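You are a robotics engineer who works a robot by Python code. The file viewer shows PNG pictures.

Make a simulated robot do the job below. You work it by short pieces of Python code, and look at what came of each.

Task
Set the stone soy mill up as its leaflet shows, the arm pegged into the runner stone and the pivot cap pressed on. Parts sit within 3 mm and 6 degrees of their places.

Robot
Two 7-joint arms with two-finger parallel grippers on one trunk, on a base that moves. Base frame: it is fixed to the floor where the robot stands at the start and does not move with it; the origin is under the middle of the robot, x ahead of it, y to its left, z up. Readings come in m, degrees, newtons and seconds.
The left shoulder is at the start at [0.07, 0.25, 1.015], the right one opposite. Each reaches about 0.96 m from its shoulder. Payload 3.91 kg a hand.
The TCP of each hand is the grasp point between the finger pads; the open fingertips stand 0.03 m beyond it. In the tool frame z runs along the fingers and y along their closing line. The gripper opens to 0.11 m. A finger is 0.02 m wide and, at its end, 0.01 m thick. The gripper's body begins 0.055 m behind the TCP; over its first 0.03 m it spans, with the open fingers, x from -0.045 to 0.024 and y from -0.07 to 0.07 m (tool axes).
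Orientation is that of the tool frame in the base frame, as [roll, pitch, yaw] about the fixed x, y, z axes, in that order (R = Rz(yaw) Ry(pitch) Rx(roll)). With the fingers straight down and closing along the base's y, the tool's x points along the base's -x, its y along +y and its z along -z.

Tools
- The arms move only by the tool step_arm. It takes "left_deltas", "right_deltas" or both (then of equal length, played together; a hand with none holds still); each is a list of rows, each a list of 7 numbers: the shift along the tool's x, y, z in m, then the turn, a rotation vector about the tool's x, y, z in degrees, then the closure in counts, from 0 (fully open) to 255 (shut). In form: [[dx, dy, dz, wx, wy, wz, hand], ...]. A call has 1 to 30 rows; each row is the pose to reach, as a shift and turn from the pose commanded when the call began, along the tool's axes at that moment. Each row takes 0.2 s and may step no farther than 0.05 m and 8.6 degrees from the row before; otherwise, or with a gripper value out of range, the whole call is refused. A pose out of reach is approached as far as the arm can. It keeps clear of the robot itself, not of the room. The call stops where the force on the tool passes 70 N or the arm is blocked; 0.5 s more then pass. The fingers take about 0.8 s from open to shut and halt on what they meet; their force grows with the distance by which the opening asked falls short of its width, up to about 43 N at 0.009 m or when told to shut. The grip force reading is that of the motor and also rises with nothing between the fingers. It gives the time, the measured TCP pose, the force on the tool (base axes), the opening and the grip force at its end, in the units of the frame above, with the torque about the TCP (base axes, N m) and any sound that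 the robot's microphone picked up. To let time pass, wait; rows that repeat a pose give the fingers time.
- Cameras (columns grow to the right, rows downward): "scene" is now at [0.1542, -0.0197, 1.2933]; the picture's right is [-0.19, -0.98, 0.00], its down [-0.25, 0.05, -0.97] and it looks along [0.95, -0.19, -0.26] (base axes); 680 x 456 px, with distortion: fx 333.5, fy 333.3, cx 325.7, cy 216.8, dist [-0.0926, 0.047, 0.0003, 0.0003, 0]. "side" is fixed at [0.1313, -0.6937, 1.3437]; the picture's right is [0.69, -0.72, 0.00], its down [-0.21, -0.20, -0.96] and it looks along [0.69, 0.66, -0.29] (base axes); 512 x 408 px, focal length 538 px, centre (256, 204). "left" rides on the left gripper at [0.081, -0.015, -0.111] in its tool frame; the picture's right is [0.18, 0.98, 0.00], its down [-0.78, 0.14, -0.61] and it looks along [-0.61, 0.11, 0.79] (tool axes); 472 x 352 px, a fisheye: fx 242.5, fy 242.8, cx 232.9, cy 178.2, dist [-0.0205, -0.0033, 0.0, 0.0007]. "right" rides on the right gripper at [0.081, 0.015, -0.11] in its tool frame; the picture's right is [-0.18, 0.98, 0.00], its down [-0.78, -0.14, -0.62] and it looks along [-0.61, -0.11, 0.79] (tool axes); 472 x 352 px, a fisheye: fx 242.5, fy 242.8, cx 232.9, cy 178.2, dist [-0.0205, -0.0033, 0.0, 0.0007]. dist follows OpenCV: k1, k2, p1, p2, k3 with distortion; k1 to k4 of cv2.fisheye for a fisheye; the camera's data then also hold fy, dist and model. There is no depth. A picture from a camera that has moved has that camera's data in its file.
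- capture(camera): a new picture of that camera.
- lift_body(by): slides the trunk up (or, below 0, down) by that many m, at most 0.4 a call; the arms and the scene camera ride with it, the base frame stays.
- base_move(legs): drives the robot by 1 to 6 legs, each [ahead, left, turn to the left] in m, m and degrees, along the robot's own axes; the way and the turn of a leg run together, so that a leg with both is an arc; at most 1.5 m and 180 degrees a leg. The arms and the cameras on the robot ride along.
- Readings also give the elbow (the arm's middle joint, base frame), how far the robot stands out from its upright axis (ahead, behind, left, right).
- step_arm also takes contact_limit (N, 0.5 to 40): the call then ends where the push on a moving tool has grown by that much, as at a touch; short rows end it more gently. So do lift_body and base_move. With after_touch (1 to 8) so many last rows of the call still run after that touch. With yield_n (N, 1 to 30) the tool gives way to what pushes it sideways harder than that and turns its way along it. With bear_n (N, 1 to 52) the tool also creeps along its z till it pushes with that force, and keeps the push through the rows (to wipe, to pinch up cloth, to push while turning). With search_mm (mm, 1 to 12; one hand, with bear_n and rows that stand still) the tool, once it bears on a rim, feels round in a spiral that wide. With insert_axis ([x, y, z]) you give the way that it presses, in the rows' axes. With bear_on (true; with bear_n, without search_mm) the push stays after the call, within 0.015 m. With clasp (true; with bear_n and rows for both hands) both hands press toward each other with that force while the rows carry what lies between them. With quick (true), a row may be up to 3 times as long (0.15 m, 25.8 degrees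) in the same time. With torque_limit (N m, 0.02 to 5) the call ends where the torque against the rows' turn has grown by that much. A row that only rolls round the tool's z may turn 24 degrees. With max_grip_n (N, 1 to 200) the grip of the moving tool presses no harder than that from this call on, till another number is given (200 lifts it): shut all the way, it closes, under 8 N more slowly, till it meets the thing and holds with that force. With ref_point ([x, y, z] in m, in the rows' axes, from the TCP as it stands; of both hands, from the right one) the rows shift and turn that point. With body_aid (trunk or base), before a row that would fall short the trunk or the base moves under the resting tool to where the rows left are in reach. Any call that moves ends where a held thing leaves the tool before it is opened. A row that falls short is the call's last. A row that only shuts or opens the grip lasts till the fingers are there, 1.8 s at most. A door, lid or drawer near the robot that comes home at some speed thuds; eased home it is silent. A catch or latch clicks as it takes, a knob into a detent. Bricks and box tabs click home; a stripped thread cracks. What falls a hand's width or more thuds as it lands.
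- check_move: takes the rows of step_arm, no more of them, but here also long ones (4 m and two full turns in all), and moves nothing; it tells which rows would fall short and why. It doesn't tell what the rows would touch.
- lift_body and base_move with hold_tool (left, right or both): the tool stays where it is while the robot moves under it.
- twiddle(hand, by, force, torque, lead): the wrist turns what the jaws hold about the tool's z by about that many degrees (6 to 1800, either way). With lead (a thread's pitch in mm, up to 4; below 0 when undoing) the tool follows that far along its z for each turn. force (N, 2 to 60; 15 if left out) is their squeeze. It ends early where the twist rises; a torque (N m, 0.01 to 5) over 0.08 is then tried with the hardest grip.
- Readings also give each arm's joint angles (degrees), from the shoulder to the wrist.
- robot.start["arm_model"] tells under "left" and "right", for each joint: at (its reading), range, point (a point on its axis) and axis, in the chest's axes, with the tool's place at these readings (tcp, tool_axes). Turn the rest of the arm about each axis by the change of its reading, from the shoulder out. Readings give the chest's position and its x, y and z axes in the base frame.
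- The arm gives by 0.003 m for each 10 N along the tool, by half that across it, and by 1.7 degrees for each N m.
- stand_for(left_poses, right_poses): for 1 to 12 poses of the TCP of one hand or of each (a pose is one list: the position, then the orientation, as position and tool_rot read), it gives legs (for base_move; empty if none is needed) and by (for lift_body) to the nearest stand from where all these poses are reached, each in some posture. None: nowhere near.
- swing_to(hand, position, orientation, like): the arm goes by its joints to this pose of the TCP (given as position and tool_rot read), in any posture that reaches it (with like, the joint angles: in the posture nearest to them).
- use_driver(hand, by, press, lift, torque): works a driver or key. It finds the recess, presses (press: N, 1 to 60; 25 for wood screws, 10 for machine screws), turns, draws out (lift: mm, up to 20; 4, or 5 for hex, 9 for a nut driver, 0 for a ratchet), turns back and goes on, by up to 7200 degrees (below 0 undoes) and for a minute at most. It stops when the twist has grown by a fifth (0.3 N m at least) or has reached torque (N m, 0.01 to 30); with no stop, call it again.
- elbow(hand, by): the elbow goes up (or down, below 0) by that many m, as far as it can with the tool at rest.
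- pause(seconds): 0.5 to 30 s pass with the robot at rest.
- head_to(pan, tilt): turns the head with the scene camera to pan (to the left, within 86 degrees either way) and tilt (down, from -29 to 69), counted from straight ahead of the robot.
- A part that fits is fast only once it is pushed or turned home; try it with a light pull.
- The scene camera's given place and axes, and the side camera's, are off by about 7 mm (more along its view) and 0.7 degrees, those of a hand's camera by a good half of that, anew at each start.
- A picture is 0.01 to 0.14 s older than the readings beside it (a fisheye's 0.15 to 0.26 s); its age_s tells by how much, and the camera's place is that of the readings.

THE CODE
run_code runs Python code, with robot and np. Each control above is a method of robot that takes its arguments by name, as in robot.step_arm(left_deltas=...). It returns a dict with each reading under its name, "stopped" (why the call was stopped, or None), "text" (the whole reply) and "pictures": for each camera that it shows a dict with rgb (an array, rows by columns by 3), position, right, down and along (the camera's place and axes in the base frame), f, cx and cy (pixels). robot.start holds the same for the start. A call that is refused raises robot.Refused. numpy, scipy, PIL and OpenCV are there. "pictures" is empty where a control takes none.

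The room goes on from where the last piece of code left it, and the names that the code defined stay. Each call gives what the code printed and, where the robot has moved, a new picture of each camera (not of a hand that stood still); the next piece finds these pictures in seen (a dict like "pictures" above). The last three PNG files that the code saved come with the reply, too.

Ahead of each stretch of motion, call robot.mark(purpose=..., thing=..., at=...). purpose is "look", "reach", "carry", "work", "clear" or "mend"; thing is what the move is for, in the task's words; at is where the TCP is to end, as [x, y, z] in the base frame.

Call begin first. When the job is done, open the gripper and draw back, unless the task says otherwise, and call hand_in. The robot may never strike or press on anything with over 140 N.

Request:
begin()

```text
The code runs in /workdir/runs/start0.
time: 0.0
left_position: [0.5569, 0.2189, 1.1352]
left_tool_rot: [-180.0, 0.0, -179.9]
left_force: [0.4, 1.1, -0.1]
left_wrist_torque: [0.01, -0.01, -0.01]
left_finger_gap: 0.1101
left_gripper_force: 0.1
left_joint angles: [116.5, 39.2, -80.6, 89.5, -67.9, 115.2, -123.0]
left_elbow: [0.3568, 0.4896, 1.1618]
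right_position: [0.4405, -0.2375, 1.0631]
right_tool_rot: [180.0, -0.1, 180.0]
right_force: [1.1, -1.2, -0.6]
right_wrist_torque: [0.02, 0.0, 0.01]
right_finger_gap: 0.11
right_gripper_force: 0.1
right_joint angles: [104.9, 51.1, -67.3, 116.7, -64.3, 115.2, -106.6]
right_elbow: [0.3235, -0.5506, 1.0889]
trunk travel left (down, up): [-0.45, 0.49]
robot x, y, heading: [0.0001, -0.0017, 0.1]
stands out: [0.613, 0.29, 0.566, 0.629]
chest position: [0.0044, 0.0005, 1.015]
chest axes: [[1.0, 0.0, -0.0037], [0.0, 1.0, 0.0002], [0.0037, -0.0002, 1.0]]
head pan, tilt: [-11.1, 14.7]
at 0 s; pictures: scene, right, left, side
```

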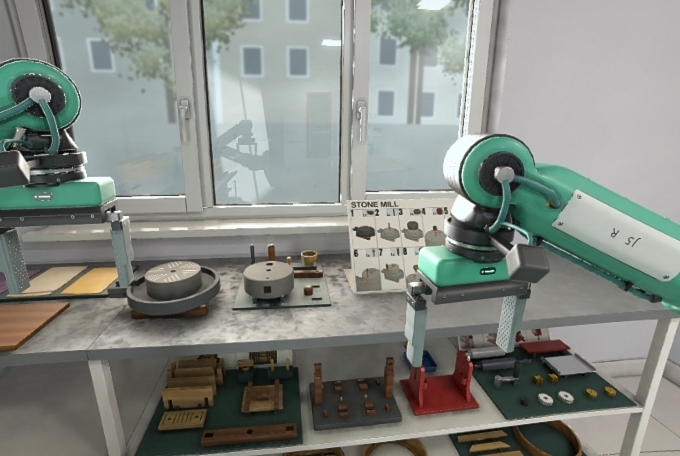

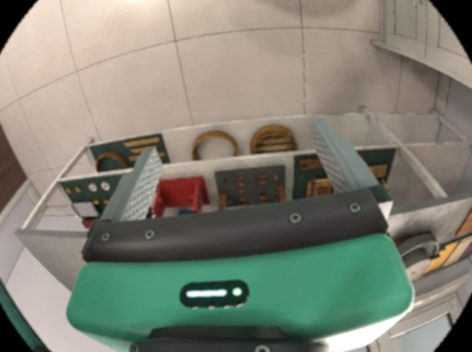

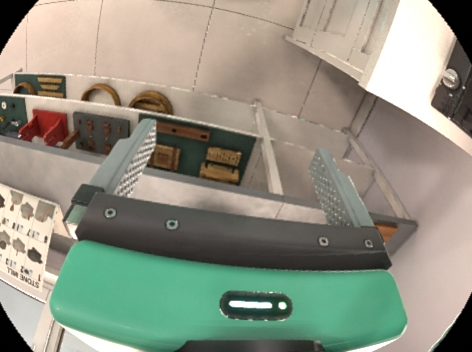

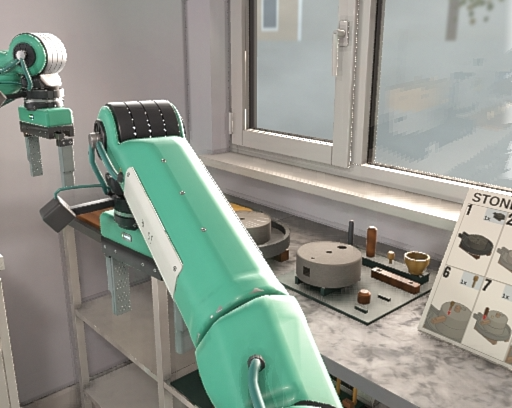

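```python
from PIL import Image
import cv2, os
print(os.getcwd())
P=robot.start['pictures']
for k,v in P.items():
    print(k,{a:(b if a!='rgb' else b.shape) for a,b in v.items()})
def crop(pic,box,s,name):
    im=Image.fromarray(pic['rgb'] if isinstance(pic,dict) else pic).crop(box)
    im=im.resize((int(im.width*s),int(im.height*s)),Image.LANCZOS); im.save(name)
crop(P['scene'],(110,220,350,330),5,'a.png')
crop(P['scene'],(335,190,475,300),8,'b.png')
crop(P['side'],(220,170,512,370),4,'c.png')
print(robot.start.keys())
print(robot.start['arm_model'])
```

```text
/workdir/runs/start0
scene {'position': array([ 0.1542, -0.0197,  1.2933]), 'right': array([-1.925e-01, -9.813e-01,  5.000e-04]), 'down': array([-0.2525,  0.049 , -0.9664]), 'along': array([ 0.9483, -0.1861, -0.2572]), 'f': 333.5, 'cx': 325.7, 'cy': 216.8, 'fy': 333.3, 'dist': array([-0.0926,  0.047 ,  0.0003,  0.0003,  0.    ]), 'model': 'radial', 'age_s': 0.025, 'rgb': (456, 680, 3)}
right {'position': array([ 0.3601, -0.225 ,  1.1745]), 'right': array([ 0.1788,  0.9839, -0.0011]), 'down': array([ 0.7765, -0.1405,  0.6143]), 'along': array([ 0.6043, -0.1107, -0.7891]), 'f': 242.5, 'cx': 232.9, 'cy': 178.2, 'fy': 242.8, 'dist': array([-0.0205, -0.0033,  0.    ,  0.0007]), 'model': 'fisheye', 'age_s': 0.237, 'rgb': (352, 472, 3)}
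left {'position': array([0.4771, 0.205 , 1.2453]), 'right': array([-0.1787,  0.984 ,  0.0016]), 'down': array([0.7762, 0.1399, 0.6148]), 'along': array([ 0.6046,  0.1111, -0.7888]), 'f': 242.5, 'cx': 232.9, 'cy': 178.2, 'fy': 242.8, 'dist': array([-0.0205, -0.0033,  0.    ,  0.0007]), 'model': 'fisheye', 'age_s': 0.217, 'rgb': (352, 472, 3)}
side {'position': array([ 0.1313, -0.6937,  1.3437]), 'right': array([ 0.6909, -0.723 ,  0.    ]), 'down': array([-0.2075, -0.1983, -0.9579]), 'along': array([ 0.6925,  0.6618, -0.2871]), 'f': 538.3, 'cx': 256.0, 'cy': 204.0, 'age_s': 0.089, 'rgb': (408, 512, 3)}
dict_keys(['stopped', 'text', 'time', 'left_position', 'left_tool_rot', 'left_force', 'left_wrist_torque', 'left_finger_gap', 'left_gripper_force', 'left_joint angles', 'left_elbow', 'right_position', 'right_tool_rot', 'right_force', 'right_wrist_torque', 'right_finger_gap', 'right_gripper_force', 'right_joint angles', 'right_elbow', 'trunk travel left (down, up)', 'robot x, y, heading', 'stands out', 'chest position', 'chest axes', 'head pan, tilt', 'pictures', 'arm_model'])
{'left': {'at': [116.53, 39.23, -80.63, 89.52, -67.91, 115.21, -123.01], 'range': [[-66.0, 170.0], [-23.0, 147.0], [-147.0, 147.0], [2.0, 144.0], [-164.0, 164.0], [-115.0, 115.0], [-172.0, 172.0]], 'point': [[0.0662, 0.1746, 0.0005], [0.0662, 0.2502, 0.0005], [0.1492, 0.3261, 0.0423], [0.3526, 0.4879, 0.1484], [0.4243, 0.4109, 0.2062], [0.5475, 0.2199, 0.3142], [0.5479, 0.2199, 0.2592]], 'axis': [[0.0, -1.0, 0.0002], [-0.45, 0.0002, 0.893], [-0.6917, -0.6326, -0.3484], [0.536, -0.1263, -0.8347], [-0.4897, 0.7589, -0.4293], [0.8387, 0.5445, 0.0057], [-0.0068, 0.0001, 1.0]], 'slides': [False, False, False, False, False, False, False], 'tcp': [0.5488, 0.2199, 0.1242], 'tool_axes': [[-1.0, 0.0003, -0.0068],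 [0.0003, 1.0, -0.0001], [0.0068, -0.0001, -1.0]]}, 'right': {'at': [104.88, 51.1, -67.25, 116.71, -64.29, 115.17, -106.64], 'range': [[-66.0, 170.0], [-23.0, 147.0], [-147.0, 147.0], [2.0, 144.0], [-164.0, 164.0], [-115.0, 115.0], [-172.0, 172.0]], 'point': [[0.0662, -0.1742, 0.0006], [0.0662, -0.2498, 0.0006], [0.139, -0.3432, 0.0203], [0.3206, -0.5495, 0.0773], [0.3671, -0.4555, 0.1358], [0.4317, -0.2373, 0.2431], [0.432, -0.2373, 0.1881]], 'axis': [[0.0, -1.0, 0.0002], [0.2603, -0.0002, -0.9655], [0.6063, -0.7782, 0.1636], [-0.5306, -0.2426, 0.8122], [0.2566, 0.8672, 0.4267], [-0.9581, 0.2864, -0.0061], [0.0063, -0.0002, -1.0]], 'slides': [False, False, False, False, False, False, False], 'tcp': [0.4329, -0.2374, 0.0531], 'tool_axes': [[-1.0, 0.0001, -0.0063], [0.0001, 1.0, -0.0002], [0.0063, -0.0002, -1.0]]}}
at 0 s; pictures: a.png, b.png, c.png
```

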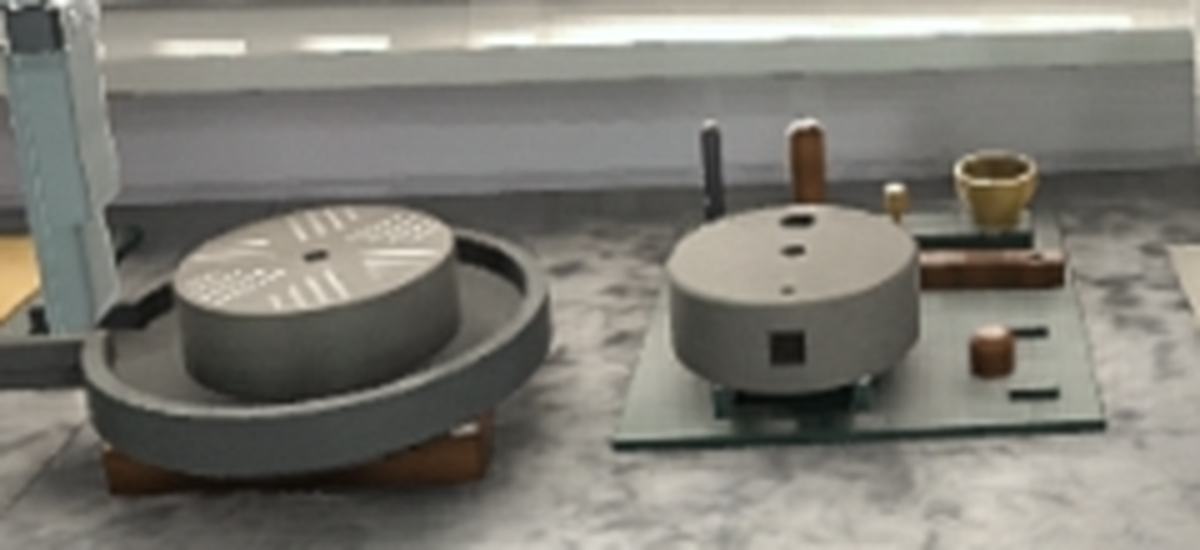

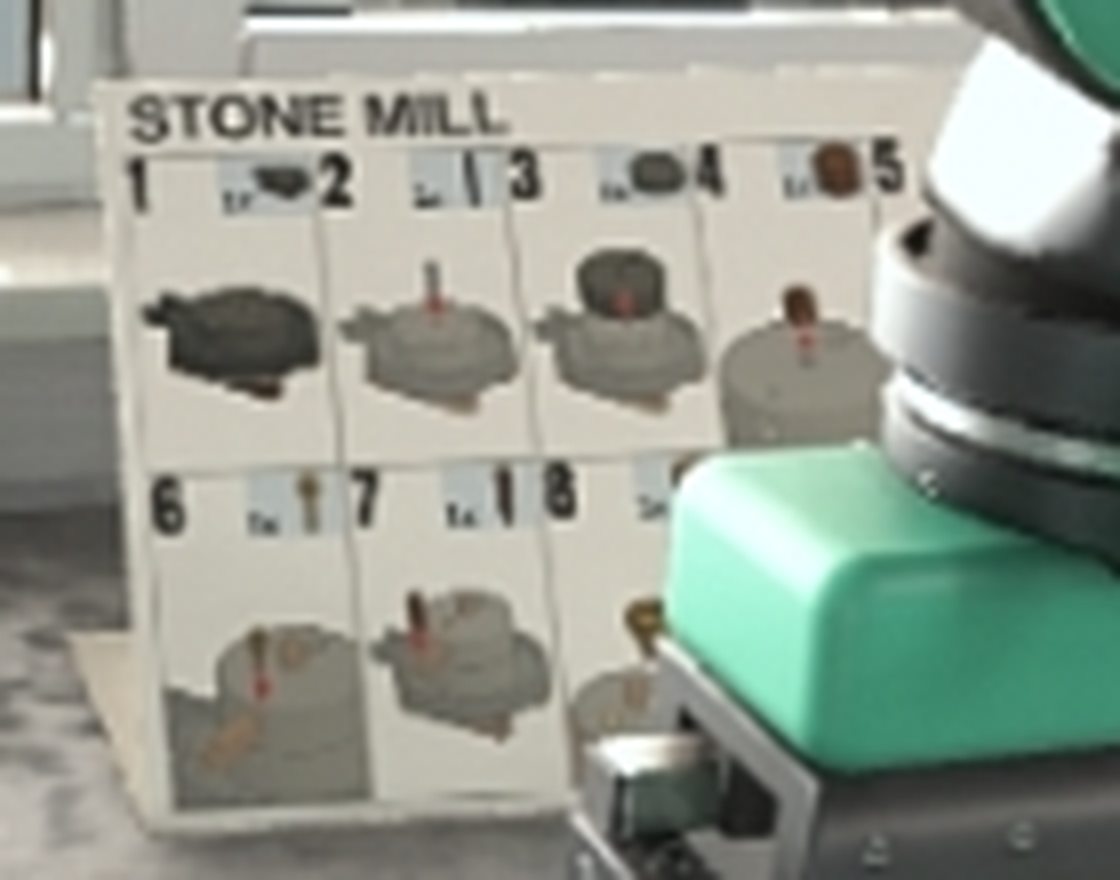

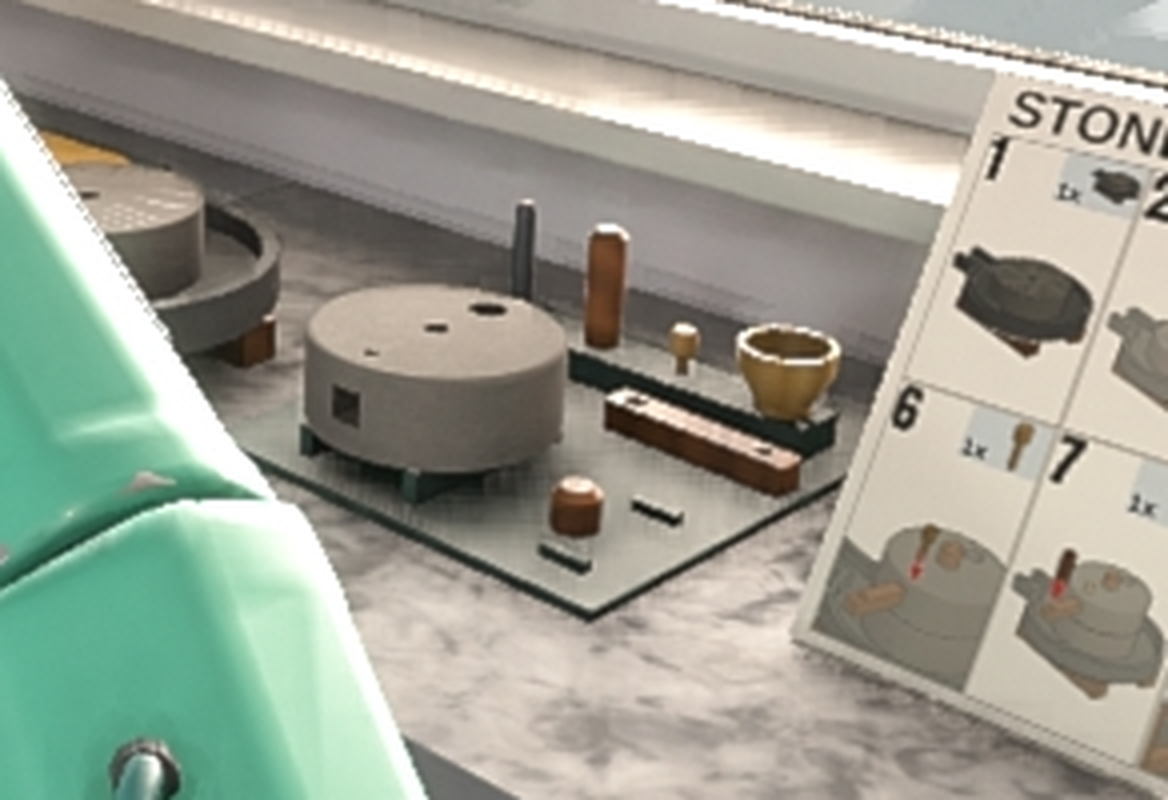

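```python
from scipy.spatial.transform import Rotation as Rot
from scipy.optimize import least_squares
np.set_printoptions(precision=4,suppress=True,linewidth=150)
def KK(p): return np.array([[p['f'],0,p['cx']],[0,p.get('fy',p['f']),p['cy']],[0,0,1.]])
def RR(p): return np.array([p['right'],p['down'],p['along']],float).T
def ray(p,uv):
    pt=np.array([[uv]],float)
    if p.get('model')=='fisheye':
        n=cv2.fisheye.undistortPoints(pt,KK(p),np.array(p['dist'],float))[0,0]
    elif 'dist' in p:
        n=cv2.undistortPoints(pt,KK(p),np.array(p['dist'],float))[0,0]
    else:
        n=np.array([(uv[0]-p['cx'])/p['f'],(uv[1]-p['cy'])/p['f']])
    d=RR(p)@np.array([n[0],n[1],1.]); return np.array(p['position'],float),d/np.linalg.norm(d)
def proj(p,X):
    X=np.atleast_2d(np.array(X,float)); c=(X-p['position'])@RR(p)
    if p.get('model')=='fisheye':
        r=np.hypot(c[:,0],c[:,1]); th=np.arctan2(r,c[:,2]); k=p['dist']
        td=th*(1+k[0]*th**2+k[1]*th**4+k[2]*th**6+k[3]*th**8)
        s=td/np.maximum(r,1e-9)
        return np.c_[p['f']*c[:,0]*s+p['cx'],p['fy']*c[:,1]*s+p['cy']]
    d=np.array(p['dist'],float) if 'dist' in p else np.zeros(5)
    return cv2.projectPoints(c,np.zeros(3),np.zeros(3),KK(p),d)[0][:,0]
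def tri(obs):
    A=np.zeros((3,3));b=np.zeros(3);rs=[]
    for p,uv in obs:
        o,d=ray(p,uv);M=np.eye(3)-np.outer(d,d);A+=M;b+=M@o;rs.append((o,M))
    X=np.linalg.solve(A,b); return X,[round(float(np.linalg.norm(M@(X-o))),4) for o,M in rs]
def onz(p,uv,z):
    o,d=ray(p,uv); return o+d*(z-o[2])/d[2]
S0=P['scene'];D0=P['side']
def a(u,v): return (110+u/5-.5,220+v/5-.5)
def c(u,v): return (220+u/4-.5,170+v/4-.5)
for n,pa,pc in [('runner centre',a(793,251),c(436,328)),('peg hole',a(788,290),c(372,352)),('feed',a(797,219),c(487,309)),('socket',a(787,347),c(346,406)),('pin top',a(710,123),c(526,203)),('handle top',a(806,123),c(608,230)),('peg top',a(895,187),c(684,327)),('funnel top',a(995,168),c(788,343)),('cap top',a(992,333),c(577,486)),('bed hole',a(316,256),c(88,195)),('tray corner',a(1105,424),c(591,612)),('arm hole small',a(1037,256),c(764,451))]:
    print(n,*tri([(S0,pa),(D0,pc)]))
```

```text
runner centre [ 1.0664 -0.0275  0.8927] [0.0018, 0.0018]
peg hole [ 1.0135 -0.0232  0.8927] [0.0018, 0.0018]
feed [ 1.1107 -0.0313  0.8935] [0.0025, 0.0025]
socket [ 0.9949 -0.0209  0.8664] [0.0025, 0.0025]
pin top [1.2261 0.0215 0.9185] [0.0027, 0.0027]
handle top [ 1.2204 -0.0418  0.9167] [0.0023, 0.0023]
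peg top [ 1.2168 -0.0995  0.8692] [0.0012, 0.0012]
funnel top [ 1.213  -0.1678  0.8794] [0.0013, 0.0013]
cap top [ 1.0411 -0.1406  0.8417] [0.002, 0.002]
bed hole [1.0479 0.2328 0.9174] [0.002, 0.002]
tray corner [ 0.9729 -0.1944  0.8145] [0.0013, 0.0013]
arm hole small [ 1.1566 -0.1871  0.8372] [0.0013, 0.0013]
at 0 s; pictures: none, as the robot has not moved
```

```python
crop(S0,(0,200,680,456),2.2,'a.png')
crop(D0,(0,0,512,408),2.4,'b.png')
for uv in [(90,350),(300,339),(500,326),(670,310)]:
    print(uv,onz(S0,uv,0.81))
for uv in [(150,258),(330,254)]:
    print('back',uv,onz(S0,uv,0.81))
print('side edge',onz(D0,(322,355),0.81),onz(D0,(400,402),0.81))
def b(u,v): return (335+u/8-.5,190+v/8-.5)
print(tri([(S0,b(95,82)),(D0,c(997,73))]),tri([(S0,b(150,835)),(D0,c(793,640))]))
```

```text
(90, 350) [0.8748 0.3891 0.81  ]
(300, 339) [ 0.8366 -0.0914  0.81  ]
(500, 326) [ 0.7839 -0.5982  0.81  ]
(670, 310) [ 0.7535 -1.1228  0.81  ]
back (150, 258) [1.4525 0.4257 0.81  ]
back (330, 254) [ 1.3686 -0.2755  0.81  ]
side edge [ 0.8217 -0.1968  0.81  ] [ 0.7998 -0.3636  0.81  ]
(array([ 1.1678, -0.2863,  1.0699]), [0.0016, 0.0016]) (array([ 1.0258, -0.2757,  0.8101]), [0.0022, 0.0022])
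at 0 s; pictures: a.png, b.png
```

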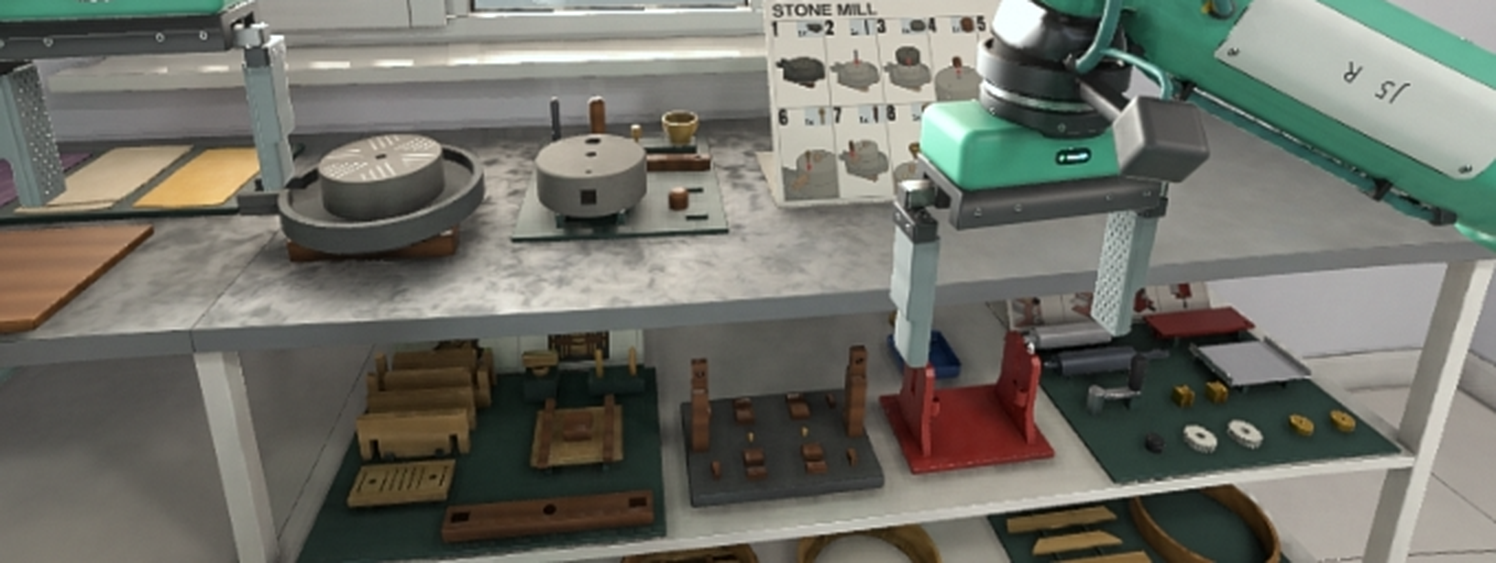

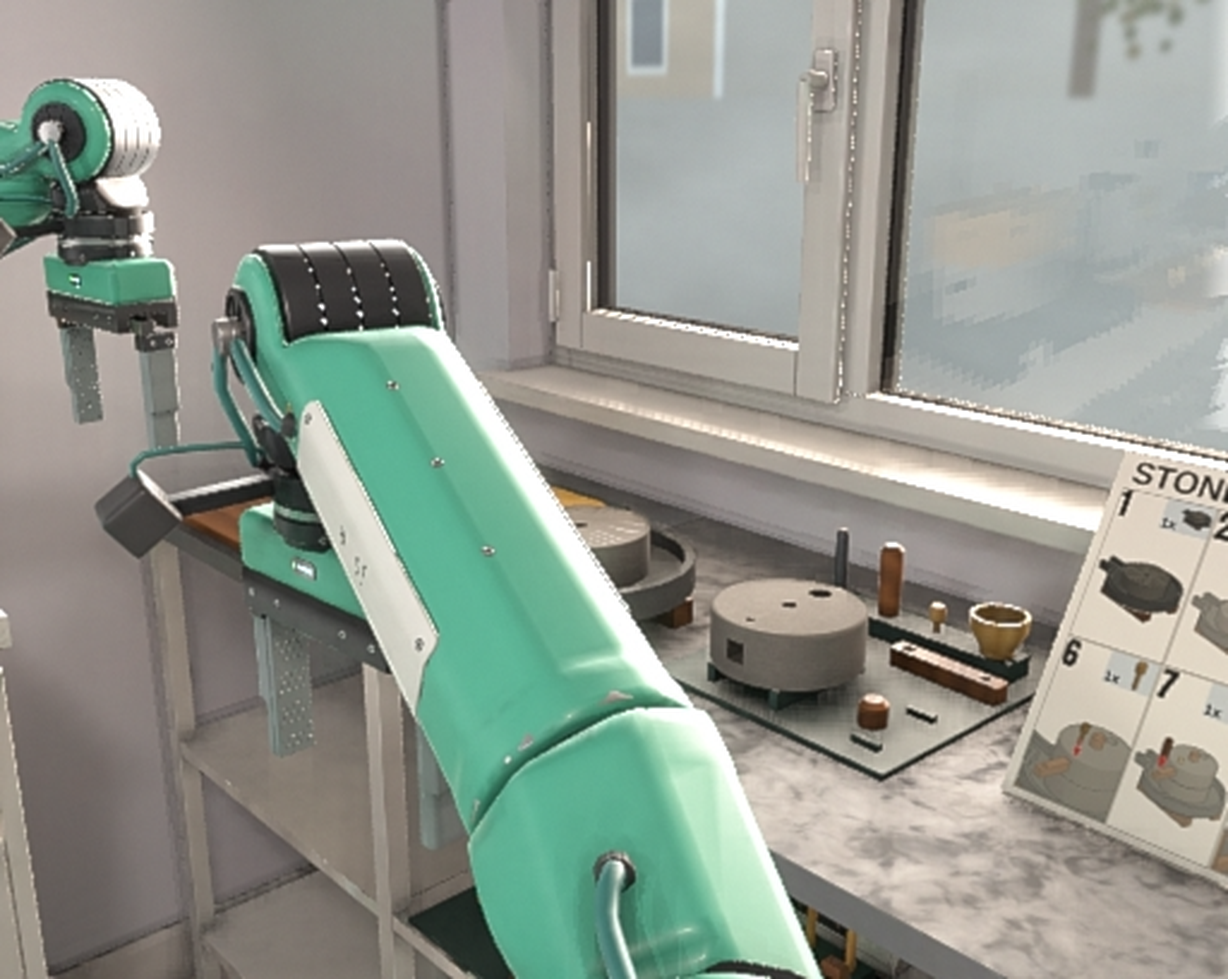

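```python
robot.mark(purpose="reach",thing="pivot pin",at=[1.226,0.02,0.905])
r=robot.base_move(legs=[[0.48,0.165,-5]]); print(r['text'])
SA=robot.capture(camera='scene')['pictures']['scene']
LA=robot.capture(camera='left')['pictures']['left']
RA=robot.capture(camera='right')['pictures']['right']
r=robot.lift_body(by=0.15)
r=robot.head_to(pan=-20,tilt=45); print(r['text'])
```

```text
time: 3.3
left_position: [1.0648, 0.3228, 1.1352]
left_tool_rot: [-180.0, 0.0, 175.6]
left_force: [-0.3, -0.4, 0.9]
left_wrist_torque: [-0.02, 0.01, 0.03]
left_finger_gap: 0.1101
left_gripper_force: 0.1
left_joint angles: [116.6, 39.2, -80.6, 89.5, -67.8, 115.3, -123.0]
left_elbow: [0.8875, 0.6048, 1.1615]
right_position: [0.9126, -0.1245, 1.0651]
right_tool_rot: [180.0, 0.0, 175.5]
right_force: [0.1, -0.1, -0.2]
right_wrist_torque: [0.01, 0.03, 0.02]
right_finger_gap: 0.11
right_gripper_force: 0.1
right_joint angles: [104.9, 51.1, -67.2, 116.7, -64.2, 115.2, -106.6]
right_elbow: [0.7717, -0.4264, 1.0908]
trunk travel left (down, up): [-0.45, 0.49]
robot x, y, heading: [0.4969, 0.1457, -4.4]
stands out: [0.612, 0.29, 0.566, 0.629]
chest position: [0.4968, 0.1471, 1.0145]
chest axes: [[0.997, -0.0773, -0.0031], [0.0773, 0.997, 0.0003], [0.0031, -0.0006, 1.0]]
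head pan, tilt: [-11.1, 14.7]
time: 7.0
left_position: [1.0659, 0.322, 1.2847]
left_tool_rot: [-180.0, -0.1, 175.6]
left_force: [0.6, 0.7, 0.2]
left_wrist_torque: [0.0, -0.02, -0.01]
left_finger_gap: 0.1101
left_gripper_force: 0.0
left_joint angles: [116.6, 39.2, -80.5, 89.4, -67.8, 115.4, -123.0]
left_elbow: [0.8858, 0.6035, 1.3103]
right_position: [0.9133, -0.124, 1.2149]
right_tool_rot: [-180.0, -0.2, 175.5]
right_force: [0.7, -0.3, 0.1]
right_wrist_torque: [-0.02, -0.04, 0.0]
right_finger_gap: 0.11
right_gripper_force: 0.0
right_joint angles: [105.0, 51.1, -67.2, 116.6, -64.1, 115.3, -106.6]
right_elbow: [0.7737, -0.4271, 1.2411]
trunk travel left (down, up): [-0.6, 0.34]
robot x, y, heading: [0.4967, 0.1457, -4.4]
stands out: [0.614, 0.29, 0.566, 0.629]
chest position: [0.497, 0.1464, 1.1646]
chest axes: [[0.997, -0.0773, -0.0037], [0.0773, 0.997, 0.0002], [0.0037, -0.0005, 1.0]]
head pan, tilt: [-20.1, 45.0]
at 7 s; pictures: scene, right, left, side
```

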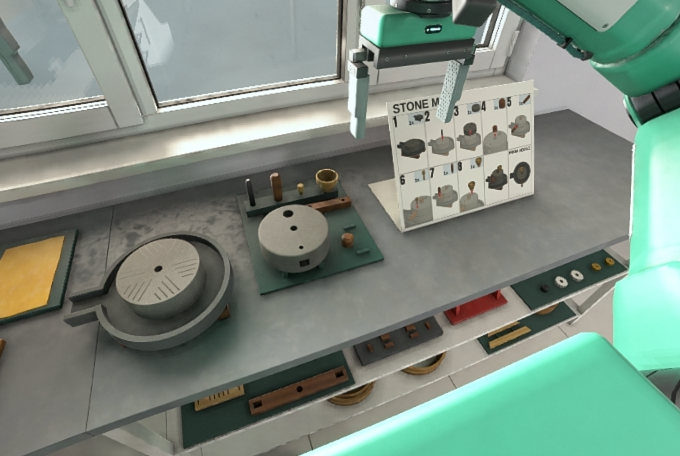

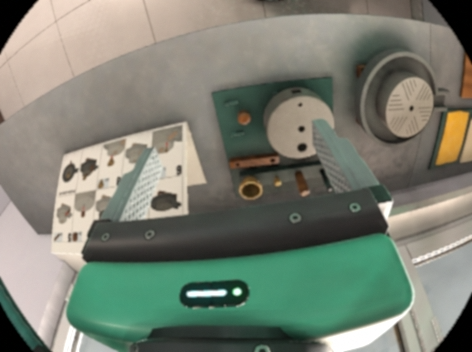

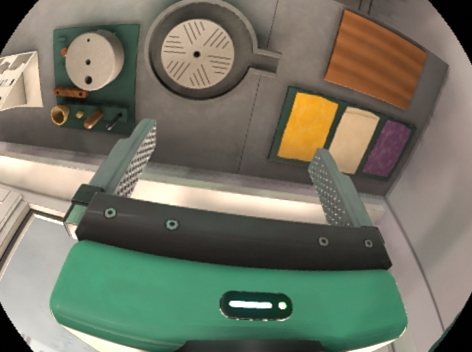

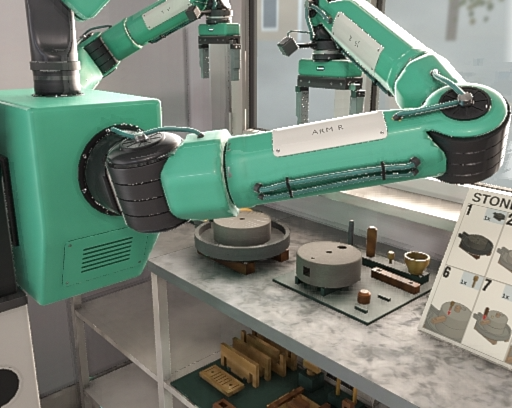

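```python
S1,R1,L1,D1=seen['scene'],seen['right'],seen['left'],seen['side']
def avg(cam,n=6):
    ps=[robot.capture(camera=cam)['pictures'][cam] for _ in range(n)]
    p=dict(ps[-1]); p['rgb']=np.mean([q['rgb'].astype(float) for q in ps],0).round().astype(np.uint8); return p
S1=avg('scene');R1=avg('right');L1=avg('left');D1=avg('side')
src=np.float32([[387,98],[536,79],[533,196],[402,232]]);dst=np.float32([[0,0],[1500,0],[1500,1000],[0,1000]])
H=cv2.getPerspectiveTransform(src,dst)
Image.fromarray(cv2.warpPerspective(S1['rgb'],H,(1500,1000),flags=cv2.INTER_CUBIC)).save('a.png')
crop(S1,(225,155,395,305),7,'b.png')
crop(S1,(55,220,245,360),6,'c.png')
```

```text
at 7 s; pictures: a.png, b.png, c.png
```

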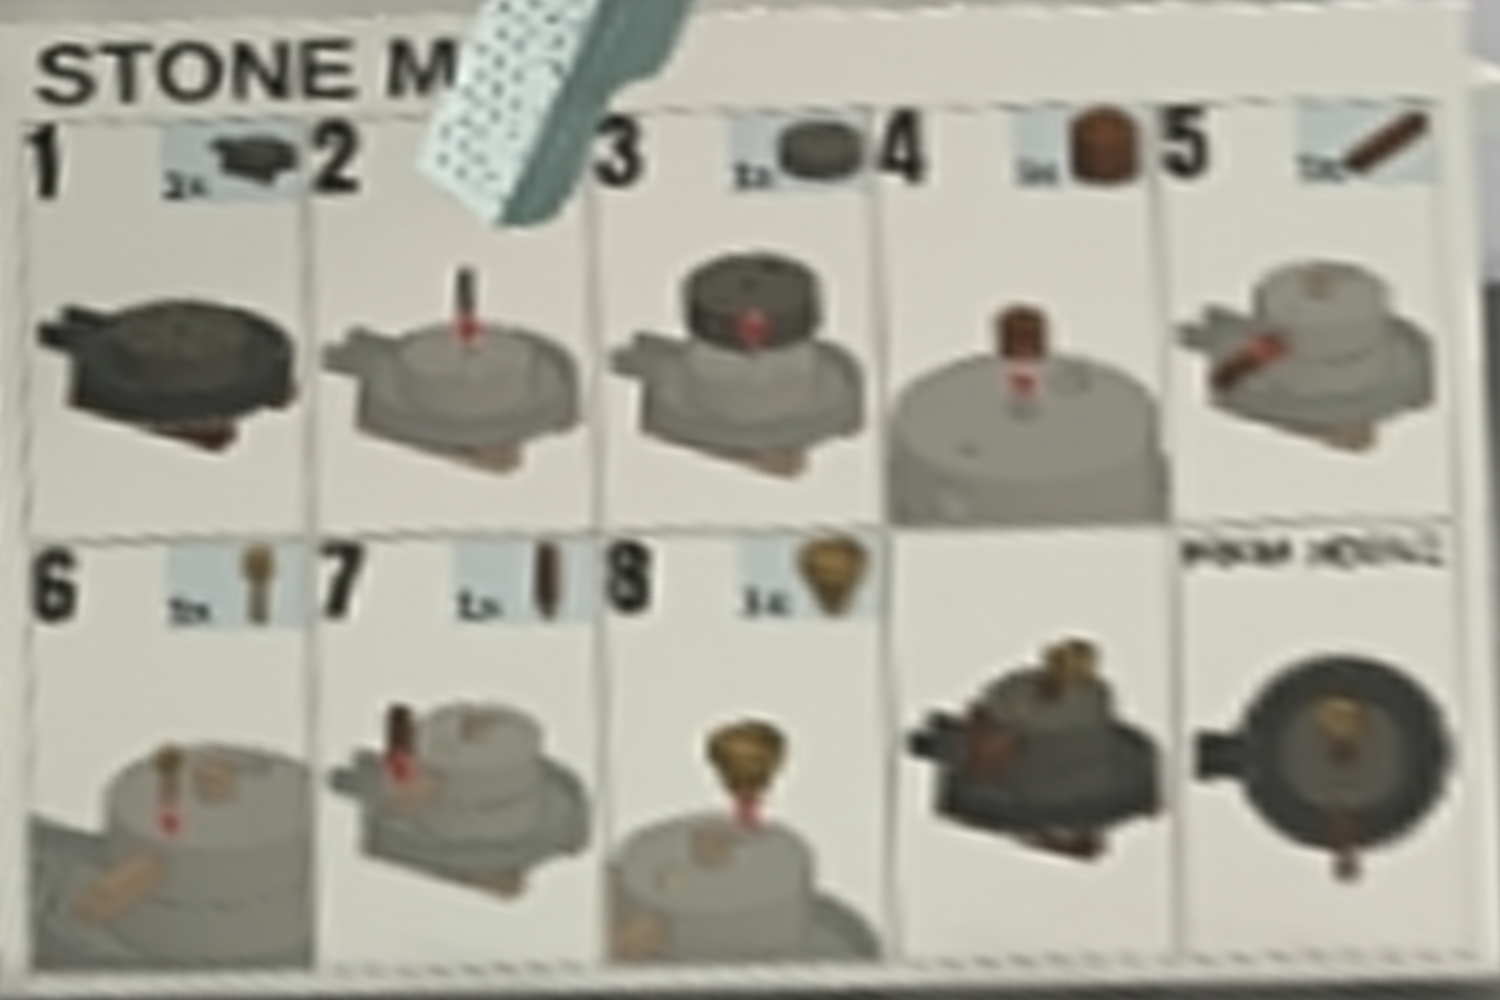

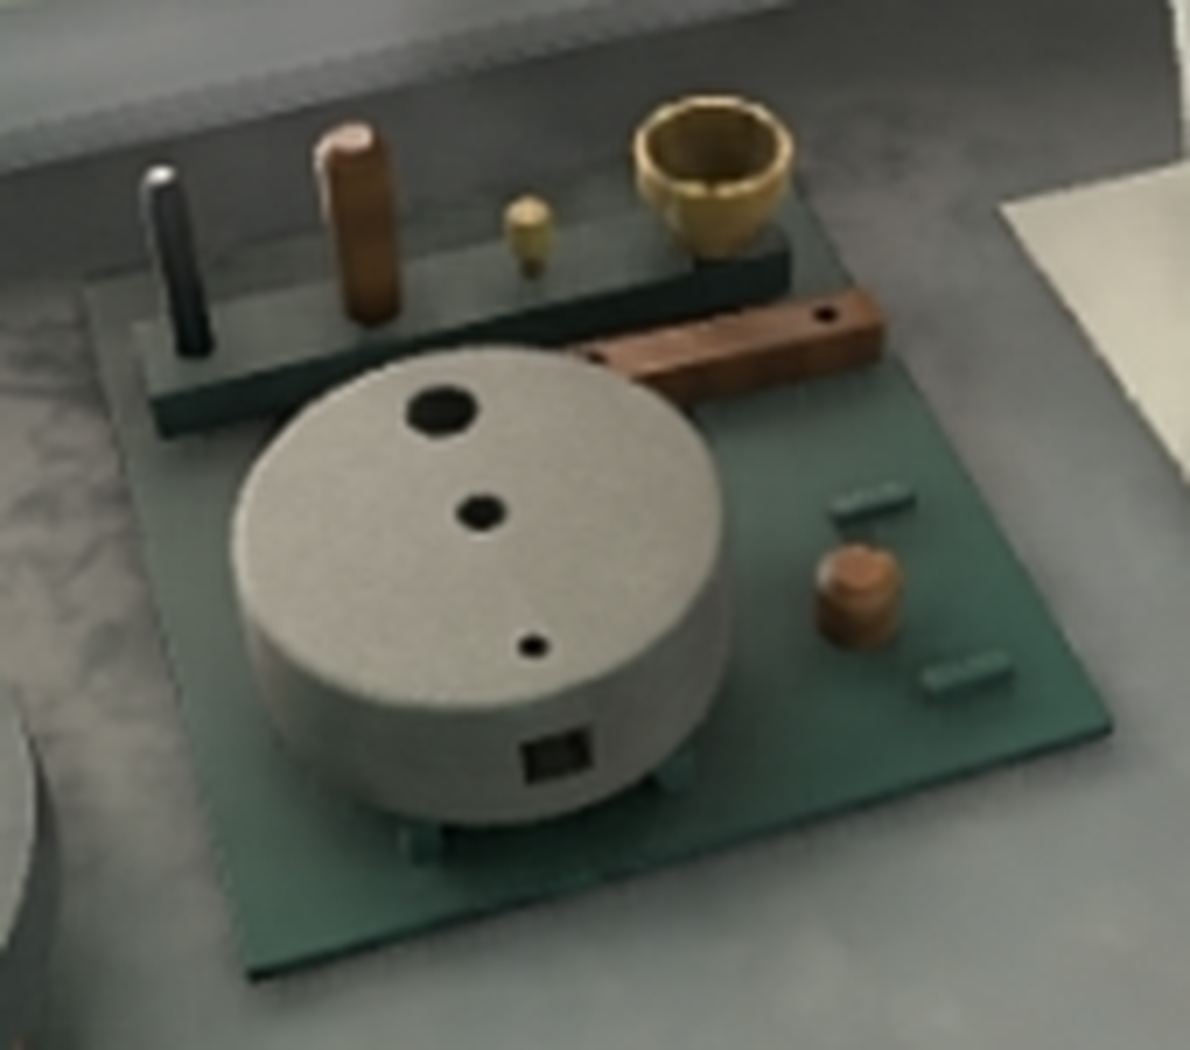

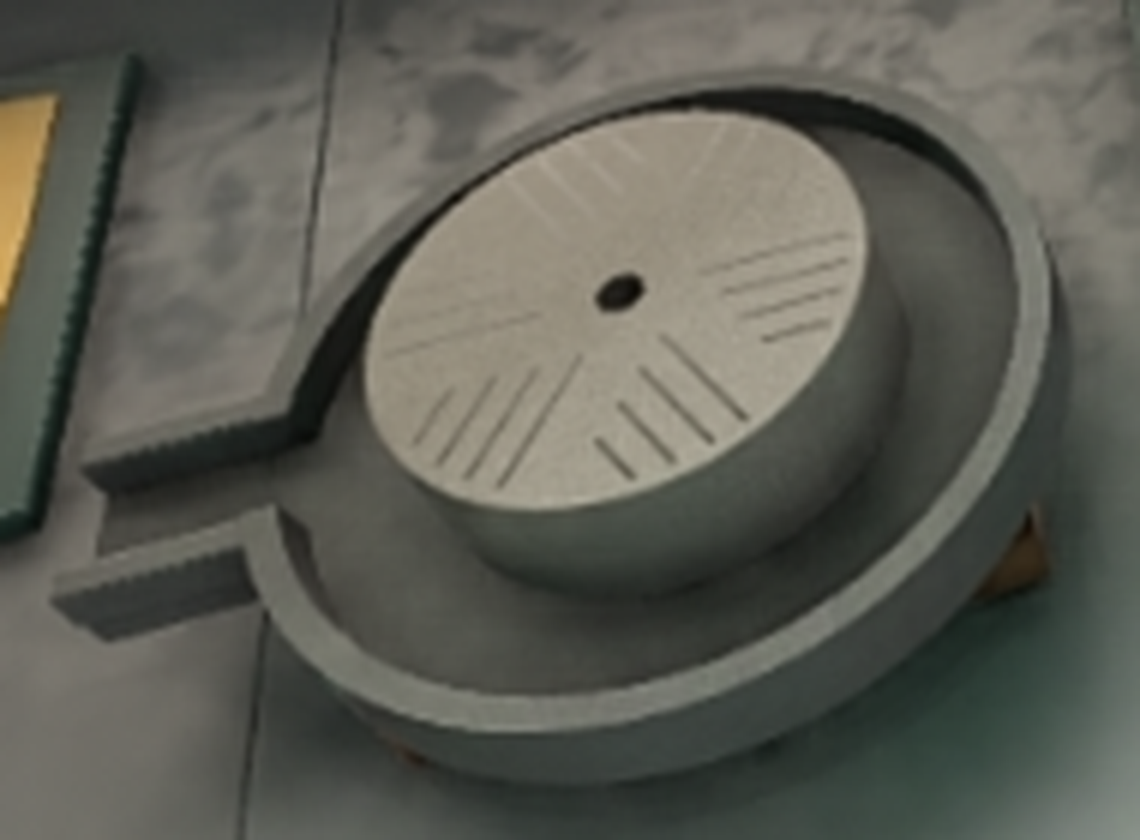

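```python
def sheet(items,name,cols=2,W=760):
    ims=[]
    from PIL import ImageDraw
    for it in items:
        p,box=it[0],it[1]
        s=W/(box[2]-box[0])
        arr=p['rgb']
        g=it[3] if len(it)>3 else 1
        arr=(255*(arr/255.)**g).astype(np.uint8)
        im=Image.fromarray(arr).crop(box); im=im.resize((int(im.width*s),int(im.height*s)),Image.BICUBIC)
        d=ImageDraw.Draw(im)
        st=10 if box[2]-box[0]<130 else 20
        for u in range((box[0]//st+1)*st,box[2],st):
            x=(u-box[0]+.5)*s; d.line([x,0,x,6],fill='yellow'); d.text((x-8,7),str(u),fill='yellow')
        for v in range((box[1]//st+1)*st,box[3],st):
            y=(v-box[1]+.5)*s; d.line([0,y,6,y],fill='yellow'); d.text((8,y-5),str(v),fill='yellow')
        if len(it)>2 and it[2] is not None:
            for uv in it[2]:
                x=(uv[0]-box[0]+.5)*s;y=(uv[1]-box[1]+.5)*s
                d.ellipse([x-1.3,y-1.3,x+1.3,y+1.3],fill='red')
        ims.append(im)
    rows=[ims[i:i+cols] for i in range(0,len(ims),cols)]
    Hh=sum(max(i.height for i in r) for r in rows)
    out=Image.new('RGB',(W*min(cols,len(ims)),Hh)); y=0
    for rw in rows:
        for j,i in enumerate(rw): out.paste(i,(j*W,y))
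        y+=max(i.height for i in rw)
    out.save(name)
sheet([(R1,(205,65,345,205)),(L1,(20,10,160,150))],'a.png')
sheet([(RA,(0,0,472,352)),(LA,(0,0,472,352)),(SA,(0,0,680,456)),(D1,(180,190,450,340))],'b.png')
sheet([(L1,(140,0,290,110)),(R1,(345,40,465,160))],'c.png')
```

```text
at 7 s; pictures: a.png, b.png, c.png
```

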